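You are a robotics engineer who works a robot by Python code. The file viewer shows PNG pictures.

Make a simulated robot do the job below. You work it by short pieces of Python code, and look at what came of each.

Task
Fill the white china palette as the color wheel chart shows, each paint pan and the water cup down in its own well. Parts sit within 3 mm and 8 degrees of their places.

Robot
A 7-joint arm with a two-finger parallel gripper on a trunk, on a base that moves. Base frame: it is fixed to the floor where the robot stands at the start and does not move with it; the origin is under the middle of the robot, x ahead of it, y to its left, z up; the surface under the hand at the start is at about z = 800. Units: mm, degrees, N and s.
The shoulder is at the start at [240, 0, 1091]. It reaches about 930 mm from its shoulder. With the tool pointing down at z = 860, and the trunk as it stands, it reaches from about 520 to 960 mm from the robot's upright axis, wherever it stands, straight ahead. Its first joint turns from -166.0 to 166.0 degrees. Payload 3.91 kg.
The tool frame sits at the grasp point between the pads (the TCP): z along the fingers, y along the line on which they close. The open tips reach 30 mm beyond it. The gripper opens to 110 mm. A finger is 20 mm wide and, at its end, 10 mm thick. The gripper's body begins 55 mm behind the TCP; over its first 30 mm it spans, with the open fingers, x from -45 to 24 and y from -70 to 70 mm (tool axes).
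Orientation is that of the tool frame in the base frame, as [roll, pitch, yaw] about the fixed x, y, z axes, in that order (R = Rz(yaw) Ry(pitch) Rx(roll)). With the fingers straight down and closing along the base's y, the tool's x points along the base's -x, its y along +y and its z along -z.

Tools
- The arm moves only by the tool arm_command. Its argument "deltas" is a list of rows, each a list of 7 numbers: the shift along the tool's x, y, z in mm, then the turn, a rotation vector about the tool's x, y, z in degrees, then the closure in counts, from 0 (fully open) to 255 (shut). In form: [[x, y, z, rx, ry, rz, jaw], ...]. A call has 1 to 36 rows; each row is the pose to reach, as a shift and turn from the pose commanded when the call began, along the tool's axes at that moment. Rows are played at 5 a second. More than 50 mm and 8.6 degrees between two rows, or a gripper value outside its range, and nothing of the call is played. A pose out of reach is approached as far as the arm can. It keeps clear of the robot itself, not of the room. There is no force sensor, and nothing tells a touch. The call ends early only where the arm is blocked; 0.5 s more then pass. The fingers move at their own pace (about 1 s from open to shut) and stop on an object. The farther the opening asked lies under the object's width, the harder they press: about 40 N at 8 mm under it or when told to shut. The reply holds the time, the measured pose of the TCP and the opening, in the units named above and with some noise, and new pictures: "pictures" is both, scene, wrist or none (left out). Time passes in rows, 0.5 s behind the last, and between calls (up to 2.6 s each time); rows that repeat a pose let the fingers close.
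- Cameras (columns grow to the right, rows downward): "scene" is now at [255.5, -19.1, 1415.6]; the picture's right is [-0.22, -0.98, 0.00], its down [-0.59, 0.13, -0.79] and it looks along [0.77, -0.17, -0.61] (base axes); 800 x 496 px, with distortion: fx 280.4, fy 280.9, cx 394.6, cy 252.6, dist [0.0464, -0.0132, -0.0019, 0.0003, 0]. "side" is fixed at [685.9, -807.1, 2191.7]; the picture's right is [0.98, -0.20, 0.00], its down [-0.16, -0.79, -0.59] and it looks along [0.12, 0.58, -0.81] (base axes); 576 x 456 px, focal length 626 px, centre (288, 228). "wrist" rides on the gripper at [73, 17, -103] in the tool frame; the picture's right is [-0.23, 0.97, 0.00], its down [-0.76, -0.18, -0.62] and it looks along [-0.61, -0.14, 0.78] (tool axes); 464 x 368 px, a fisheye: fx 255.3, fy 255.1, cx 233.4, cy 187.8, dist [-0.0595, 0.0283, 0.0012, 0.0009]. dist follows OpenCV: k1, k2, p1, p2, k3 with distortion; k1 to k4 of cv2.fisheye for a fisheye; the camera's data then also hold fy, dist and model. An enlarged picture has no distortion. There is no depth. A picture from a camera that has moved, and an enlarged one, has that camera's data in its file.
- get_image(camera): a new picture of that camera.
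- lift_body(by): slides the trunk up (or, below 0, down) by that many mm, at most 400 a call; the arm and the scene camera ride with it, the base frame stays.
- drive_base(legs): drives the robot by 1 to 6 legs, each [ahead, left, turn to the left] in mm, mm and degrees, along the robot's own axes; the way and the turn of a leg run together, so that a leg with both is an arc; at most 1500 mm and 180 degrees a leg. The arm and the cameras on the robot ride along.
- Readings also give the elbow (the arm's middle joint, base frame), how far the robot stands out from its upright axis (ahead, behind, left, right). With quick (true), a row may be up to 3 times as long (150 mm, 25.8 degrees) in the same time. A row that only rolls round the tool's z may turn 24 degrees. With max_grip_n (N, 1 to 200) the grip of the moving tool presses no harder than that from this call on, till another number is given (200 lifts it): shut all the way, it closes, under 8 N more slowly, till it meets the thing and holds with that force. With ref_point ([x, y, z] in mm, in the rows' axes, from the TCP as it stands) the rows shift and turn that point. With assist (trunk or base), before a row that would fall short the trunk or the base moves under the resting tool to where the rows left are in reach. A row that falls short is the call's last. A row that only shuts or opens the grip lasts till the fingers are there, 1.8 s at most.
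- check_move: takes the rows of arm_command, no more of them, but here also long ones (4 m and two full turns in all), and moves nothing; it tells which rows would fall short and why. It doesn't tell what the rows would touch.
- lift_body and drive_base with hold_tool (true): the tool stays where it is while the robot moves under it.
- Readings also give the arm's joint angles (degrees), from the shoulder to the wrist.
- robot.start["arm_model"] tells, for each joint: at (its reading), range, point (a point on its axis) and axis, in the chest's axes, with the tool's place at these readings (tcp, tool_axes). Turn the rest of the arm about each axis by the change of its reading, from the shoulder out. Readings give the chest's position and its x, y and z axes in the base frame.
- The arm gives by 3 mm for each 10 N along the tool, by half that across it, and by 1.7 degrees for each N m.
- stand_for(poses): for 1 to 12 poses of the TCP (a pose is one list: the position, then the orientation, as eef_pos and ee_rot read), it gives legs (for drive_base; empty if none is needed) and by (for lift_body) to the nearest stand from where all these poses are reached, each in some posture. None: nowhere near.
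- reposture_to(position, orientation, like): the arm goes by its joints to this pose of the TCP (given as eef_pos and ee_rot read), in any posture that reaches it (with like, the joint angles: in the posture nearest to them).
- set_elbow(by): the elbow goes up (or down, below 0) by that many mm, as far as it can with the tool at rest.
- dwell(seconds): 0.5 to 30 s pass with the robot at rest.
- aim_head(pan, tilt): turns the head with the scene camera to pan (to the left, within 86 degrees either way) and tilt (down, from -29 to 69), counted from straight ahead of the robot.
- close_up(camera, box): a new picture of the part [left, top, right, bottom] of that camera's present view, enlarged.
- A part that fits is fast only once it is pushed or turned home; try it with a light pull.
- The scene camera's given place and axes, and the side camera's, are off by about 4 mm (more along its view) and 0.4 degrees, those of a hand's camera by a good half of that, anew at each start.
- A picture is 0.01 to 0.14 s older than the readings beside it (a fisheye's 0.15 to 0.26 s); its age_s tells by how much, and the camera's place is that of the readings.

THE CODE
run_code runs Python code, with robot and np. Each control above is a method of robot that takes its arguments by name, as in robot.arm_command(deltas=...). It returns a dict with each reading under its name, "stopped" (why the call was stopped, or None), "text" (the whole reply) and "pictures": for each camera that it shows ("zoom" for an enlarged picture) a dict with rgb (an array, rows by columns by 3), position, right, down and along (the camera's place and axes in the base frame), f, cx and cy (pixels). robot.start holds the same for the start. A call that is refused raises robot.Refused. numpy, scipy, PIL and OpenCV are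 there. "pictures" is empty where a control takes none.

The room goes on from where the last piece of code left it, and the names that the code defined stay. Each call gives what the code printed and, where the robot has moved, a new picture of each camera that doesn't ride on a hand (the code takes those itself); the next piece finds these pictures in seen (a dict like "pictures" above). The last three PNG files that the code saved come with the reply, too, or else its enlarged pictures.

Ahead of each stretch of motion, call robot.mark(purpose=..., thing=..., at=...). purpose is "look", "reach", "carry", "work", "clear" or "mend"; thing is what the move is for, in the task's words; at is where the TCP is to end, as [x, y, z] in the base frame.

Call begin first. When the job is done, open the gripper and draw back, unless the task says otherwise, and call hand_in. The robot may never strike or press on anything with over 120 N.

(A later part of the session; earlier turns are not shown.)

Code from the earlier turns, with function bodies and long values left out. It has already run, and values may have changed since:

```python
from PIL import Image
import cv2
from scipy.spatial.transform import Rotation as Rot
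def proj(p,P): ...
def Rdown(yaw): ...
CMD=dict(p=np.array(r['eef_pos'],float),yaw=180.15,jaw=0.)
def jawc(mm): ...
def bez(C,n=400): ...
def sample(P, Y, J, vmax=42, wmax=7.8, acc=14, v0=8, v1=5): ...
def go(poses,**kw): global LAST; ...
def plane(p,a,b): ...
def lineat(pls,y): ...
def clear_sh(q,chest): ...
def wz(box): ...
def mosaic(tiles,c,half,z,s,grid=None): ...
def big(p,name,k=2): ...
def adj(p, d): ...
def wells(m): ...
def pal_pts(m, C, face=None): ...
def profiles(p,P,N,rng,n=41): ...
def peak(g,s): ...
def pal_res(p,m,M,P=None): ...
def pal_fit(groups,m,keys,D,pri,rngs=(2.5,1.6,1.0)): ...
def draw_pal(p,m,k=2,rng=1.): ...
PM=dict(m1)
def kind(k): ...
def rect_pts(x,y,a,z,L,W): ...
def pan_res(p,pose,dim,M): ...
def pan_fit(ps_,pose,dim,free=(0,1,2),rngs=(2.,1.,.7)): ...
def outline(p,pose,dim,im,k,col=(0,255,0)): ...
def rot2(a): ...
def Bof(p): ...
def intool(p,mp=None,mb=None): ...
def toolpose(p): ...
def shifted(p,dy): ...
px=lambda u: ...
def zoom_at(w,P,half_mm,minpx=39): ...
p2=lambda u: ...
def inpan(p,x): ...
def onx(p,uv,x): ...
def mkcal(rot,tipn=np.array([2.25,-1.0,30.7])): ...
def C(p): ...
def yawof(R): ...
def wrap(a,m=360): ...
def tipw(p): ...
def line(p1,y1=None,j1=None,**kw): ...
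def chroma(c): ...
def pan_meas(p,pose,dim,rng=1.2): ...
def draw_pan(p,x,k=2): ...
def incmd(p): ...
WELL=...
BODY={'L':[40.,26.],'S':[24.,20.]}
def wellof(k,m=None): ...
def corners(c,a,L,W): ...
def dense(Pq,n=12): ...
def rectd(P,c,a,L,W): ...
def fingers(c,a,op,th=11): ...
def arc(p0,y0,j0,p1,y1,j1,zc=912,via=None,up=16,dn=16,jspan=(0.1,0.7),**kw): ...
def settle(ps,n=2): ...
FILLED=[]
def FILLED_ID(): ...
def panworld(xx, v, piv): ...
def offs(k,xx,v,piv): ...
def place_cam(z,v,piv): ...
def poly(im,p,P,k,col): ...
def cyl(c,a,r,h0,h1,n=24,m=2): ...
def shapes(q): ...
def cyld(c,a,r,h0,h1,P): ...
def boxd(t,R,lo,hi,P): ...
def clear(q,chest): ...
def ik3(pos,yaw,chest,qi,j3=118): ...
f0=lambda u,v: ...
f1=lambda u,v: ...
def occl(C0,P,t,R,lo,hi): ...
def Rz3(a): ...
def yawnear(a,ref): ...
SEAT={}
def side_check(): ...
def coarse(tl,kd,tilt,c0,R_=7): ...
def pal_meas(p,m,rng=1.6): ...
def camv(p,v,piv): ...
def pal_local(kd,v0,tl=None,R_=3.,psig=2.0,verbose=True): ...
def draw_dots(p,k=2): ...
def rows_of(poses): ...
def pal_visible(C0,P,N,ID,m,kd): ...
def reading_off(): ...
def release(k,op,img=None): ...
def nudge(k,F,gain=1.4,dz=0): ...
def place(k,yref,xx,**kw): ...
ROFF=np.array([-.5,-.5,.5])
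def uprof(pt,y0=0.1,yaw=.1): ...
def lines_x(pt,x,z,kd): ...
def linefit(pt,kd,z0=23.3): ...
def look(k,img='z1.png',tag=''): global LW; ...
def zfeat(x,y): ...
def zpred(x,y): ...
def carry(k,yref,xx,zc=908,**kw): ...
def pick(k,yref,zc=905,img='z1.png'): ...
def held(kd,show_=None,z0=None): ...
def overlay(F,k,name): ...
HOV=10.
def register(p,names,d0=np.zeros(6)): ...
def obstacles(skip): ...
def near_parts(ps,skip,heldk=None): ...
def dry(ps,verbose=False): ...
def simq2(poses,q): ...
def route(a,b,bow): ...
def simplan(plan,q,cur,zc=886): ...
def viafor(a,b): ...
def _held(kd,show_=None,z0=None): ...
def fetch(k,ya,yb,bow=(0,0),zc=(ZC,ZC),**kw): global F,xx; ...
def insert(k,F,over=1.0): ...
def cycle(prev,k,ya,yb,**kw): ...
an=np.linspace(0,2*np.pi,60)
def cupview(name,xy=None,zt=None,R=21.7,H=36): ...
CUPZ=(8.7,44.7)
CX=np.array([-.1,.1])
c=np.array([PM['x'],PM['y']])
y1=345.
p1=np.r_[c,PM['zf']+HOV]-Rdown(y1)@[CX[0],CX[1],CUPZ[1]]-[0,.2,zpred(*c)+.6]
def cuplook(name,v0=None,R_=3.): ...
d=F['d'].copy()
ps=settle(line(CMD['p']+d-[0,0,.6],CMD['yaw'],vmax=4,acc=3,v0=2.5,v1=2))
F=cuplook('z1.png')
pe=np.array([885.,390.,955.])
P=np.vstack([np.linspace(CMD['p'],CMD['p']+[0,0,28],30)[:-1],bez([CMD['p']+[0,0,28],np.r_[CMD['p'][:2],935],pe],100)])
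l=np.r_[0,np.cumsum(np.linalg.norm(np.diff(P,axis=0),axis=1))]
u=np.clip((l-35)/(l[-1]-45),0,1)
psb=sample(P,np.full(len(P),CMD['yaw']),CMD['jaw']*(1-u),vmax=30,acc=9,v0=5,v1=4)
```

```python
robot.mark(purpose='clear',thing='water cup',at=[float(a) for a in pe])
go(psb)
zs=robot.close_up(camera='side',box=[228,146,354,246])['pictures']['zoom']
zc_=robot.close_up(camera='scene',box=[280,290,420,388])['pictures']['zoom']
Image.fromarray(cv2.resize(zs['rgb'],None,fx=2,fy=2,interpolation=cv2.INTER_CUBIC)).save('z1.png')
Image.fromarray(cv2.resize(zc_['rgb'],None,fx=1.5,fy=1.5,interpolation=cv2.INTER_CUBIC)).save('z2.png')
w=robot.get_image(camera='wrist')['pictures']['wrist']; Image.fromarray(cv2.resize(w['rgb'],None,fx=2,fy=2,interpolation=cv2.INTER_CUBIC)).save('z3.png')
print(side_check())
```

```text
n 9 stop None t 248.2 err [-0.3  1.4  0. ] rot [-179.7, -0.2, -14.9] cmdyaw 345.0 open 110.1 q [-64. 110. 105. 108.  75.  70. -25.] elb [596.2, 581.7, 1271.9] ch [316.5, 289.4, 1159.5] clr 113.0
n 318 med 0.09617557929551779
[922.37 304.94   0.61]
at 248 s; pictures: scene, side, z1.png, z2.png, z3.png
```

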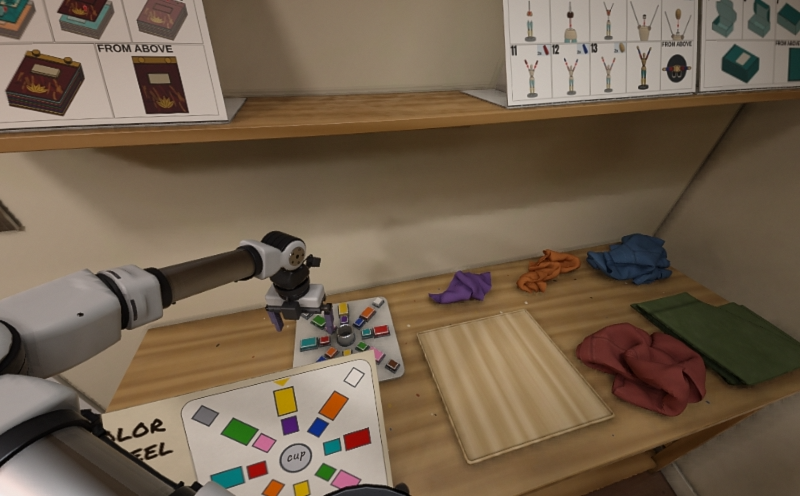

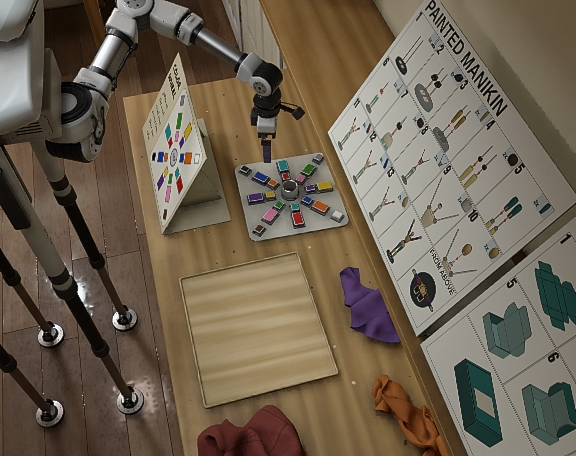

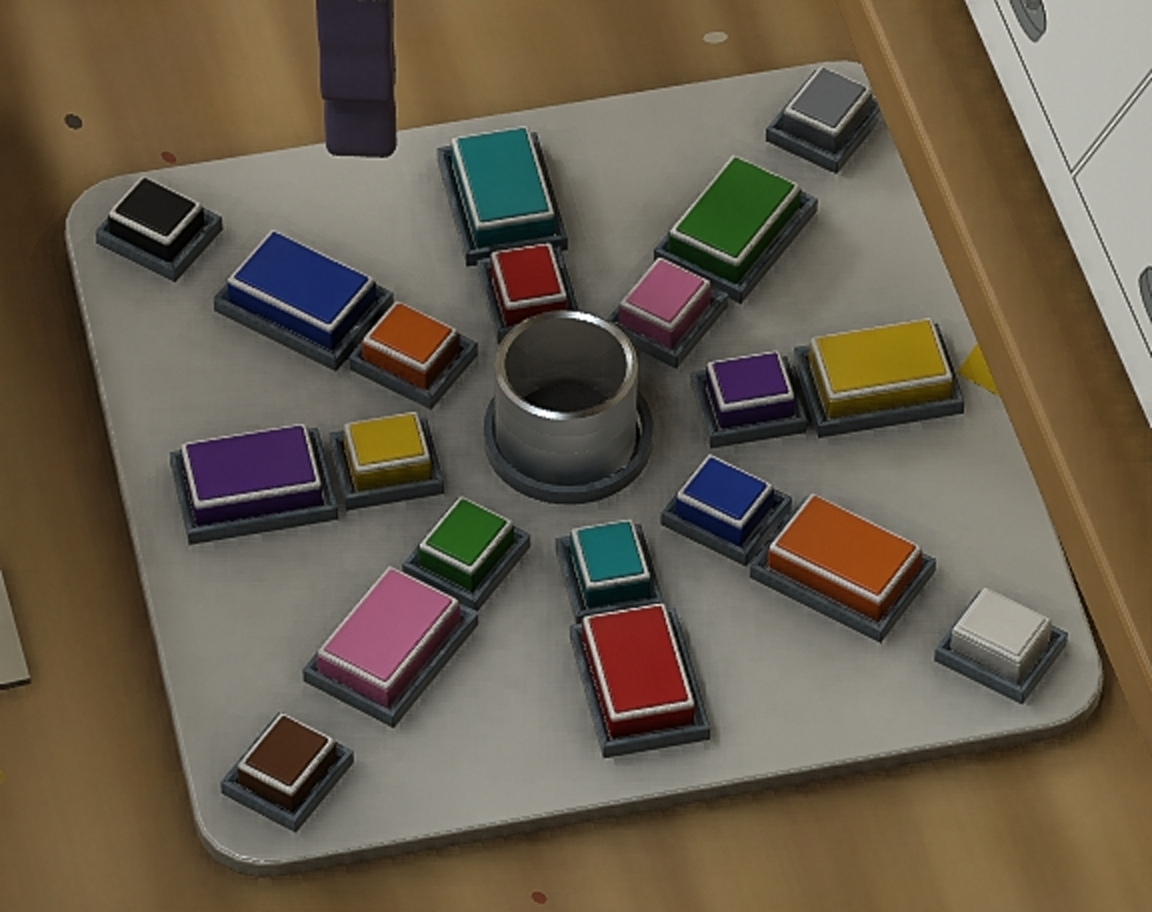

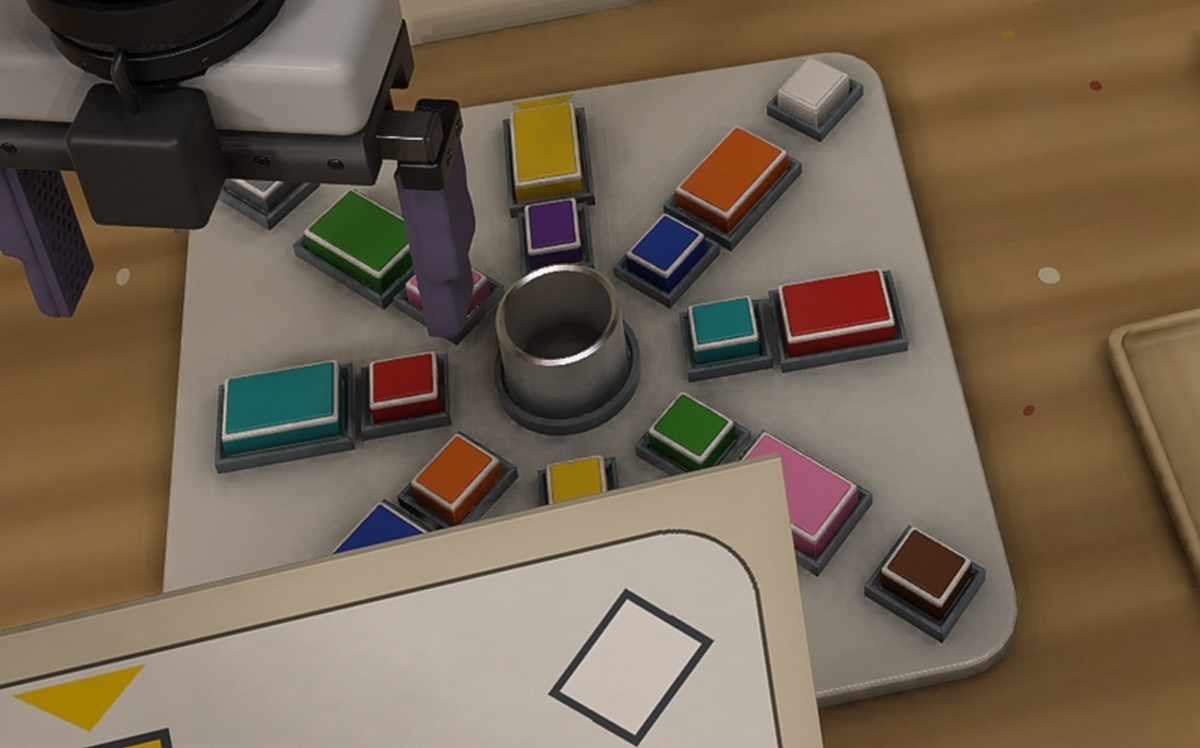

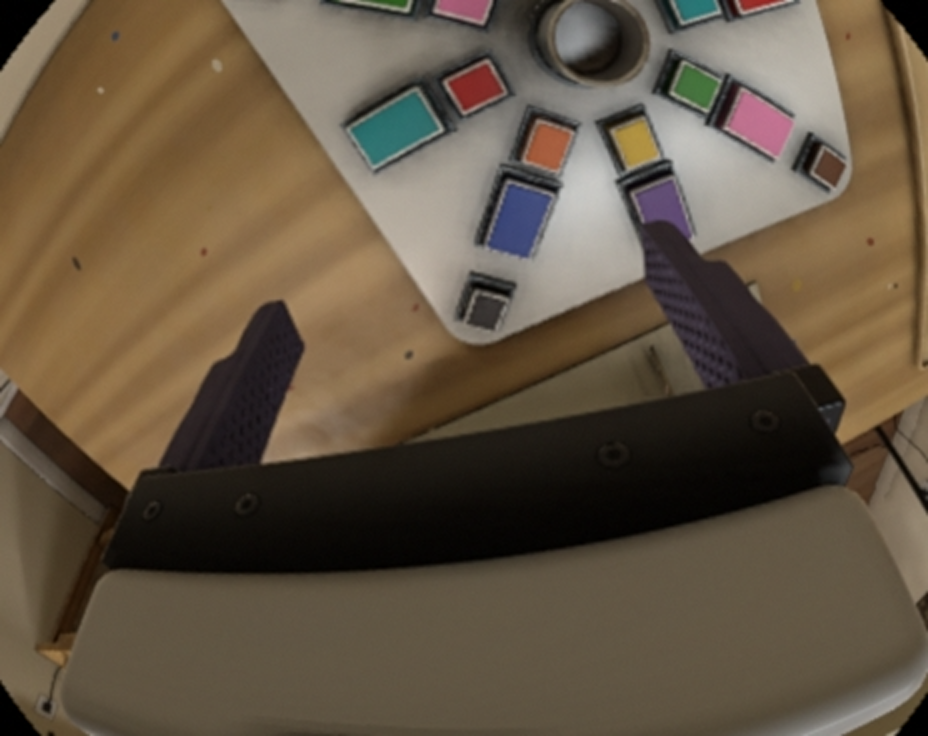

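```python
m=dict(PM,x=922.37,y=304.94,a=.61,zf=806.)
im=cv2.resize(zs['rgb'],None,fx=2.5,fy=2.5,interpolation=cv2.INTER_CUBIC)
for k in WELL:
    cc,th=wellof(k,m); e=corners(cc,th,*BODY[kind(k)]); poly(im,zs,np.c_[e,np.full(len(e),m['zf']+13.3)],2.5,(0,255,0))
poly(im,zs,np.c_[m['x']+21.5*np.cos(an),m['y']+21.5*np.sin(an),np.full(60,m['zf']+35.2)],2.5,(0,255,0))
Image.fromarray(im).save('z1.png')
ch=robot.close_up(camera='side',box=[130,50,230,235])['pictures']['zoom']
# the chart, flattened
cs=np.array([[178.5,52.5],[205,158],[164,230],[142,116]])
o=np.array([proj(ch,ch['position']+ (seen['side']['along']+(u-288)/626*seen['side']['right']+(v-228)/626*seen['side']['down'])*1000) for u,v in cs],np.float32)
Hm=cv2.getPerspectiveTransform(o,np.array([[0,0],[1100,0],[1100,760],[0,760]],np.float32))
Image.fromarray(cv2.warpPerspective(ch['rgb'],Hm,(1100,760),flags=cv2.INTER_CUBIC)).save('z2.png')
for k,(d,da) in SEAT.items(): print(k,np.round(d,1),round(da,1))
```

```text
Lred [-0.4  0.4 -0. ] 0.0
Lorange [ 0.6 -0.   0.1] -0.0
Lblue [-0.2  0.1  0.4] 0.3
Sblue [-0.5 -0.3  0.5] 0.2
Lteal [0.4 0.1 0.2] 0.1
Steal [ 0.2 -0.1  0.7] 0.2
Sred [-0.3 -0.5  0.4] -0.1
white [-1.1  2.4 -1.2] -0.1
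black [-0.6 -0.4  0.7] -0.1
Lgreen [-0.6  0.1  0.3] 0.4
gray [0.1 0.  0.7] 0.6
Lyellow [-0.2  0.3  0.8] -0.2
Lpink [-0.9 -0.2  0.4] 0.1
Sorange [-0.6 -0.4  0.8] 0.1
Spink [-1.  -0.   0.6] -0.1
Sgreen [-0.2  0.1  0.3] 0.0
Lpurple [-0.7  0.3  0.2] -0.1
Syellow [0.2 0.5 0.4] 0.1
brown [ 1.1 -1.5  0. ] 0.5
Spurple [1.1 0.2 0.5] -0.0
at 248 s; pictures: z1.png, z2.png
```

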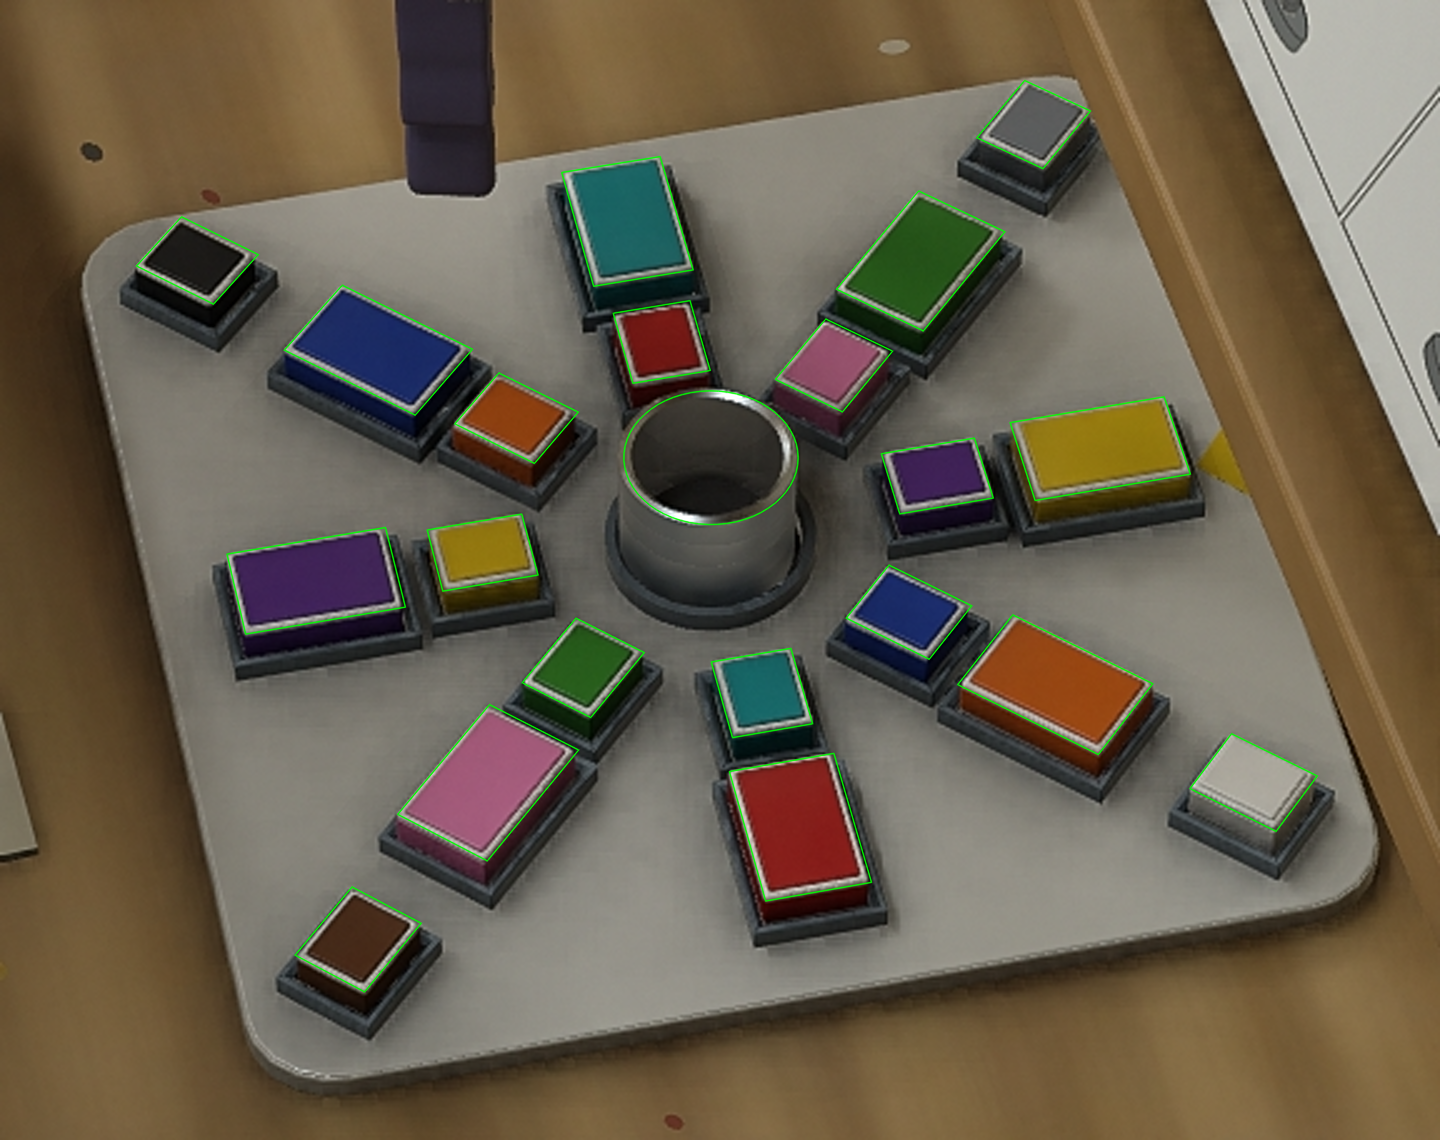

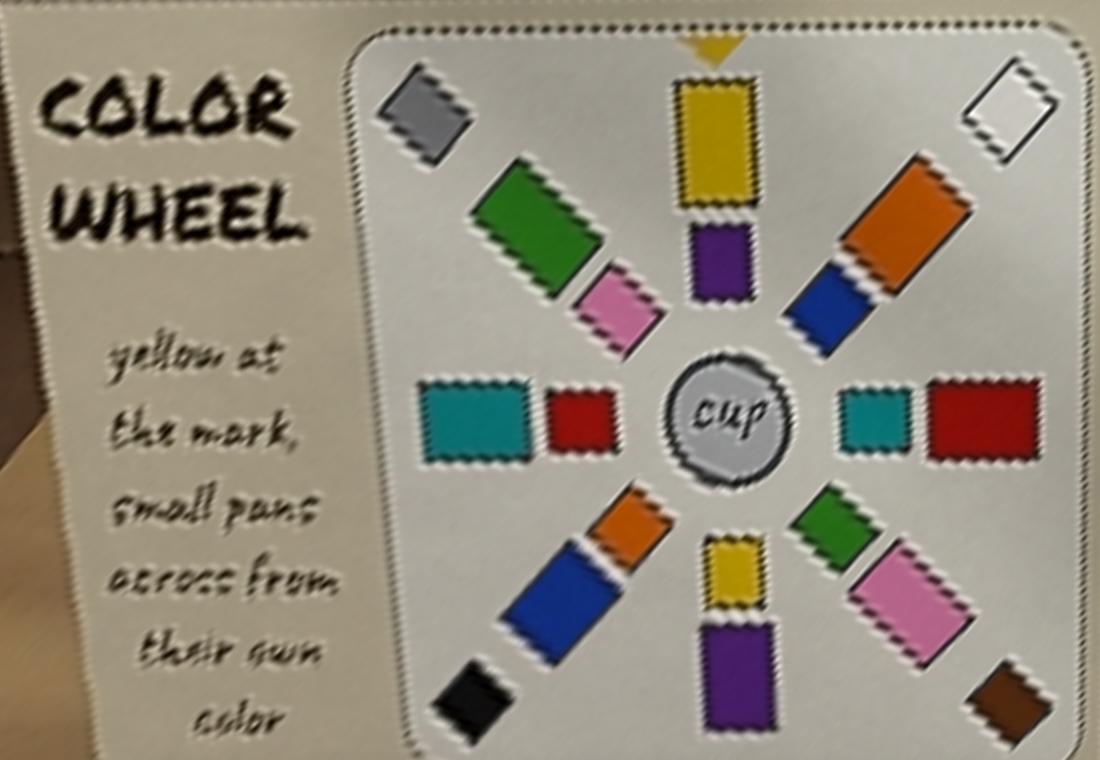

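Request:
hand_in()

```text
Handed in.
```

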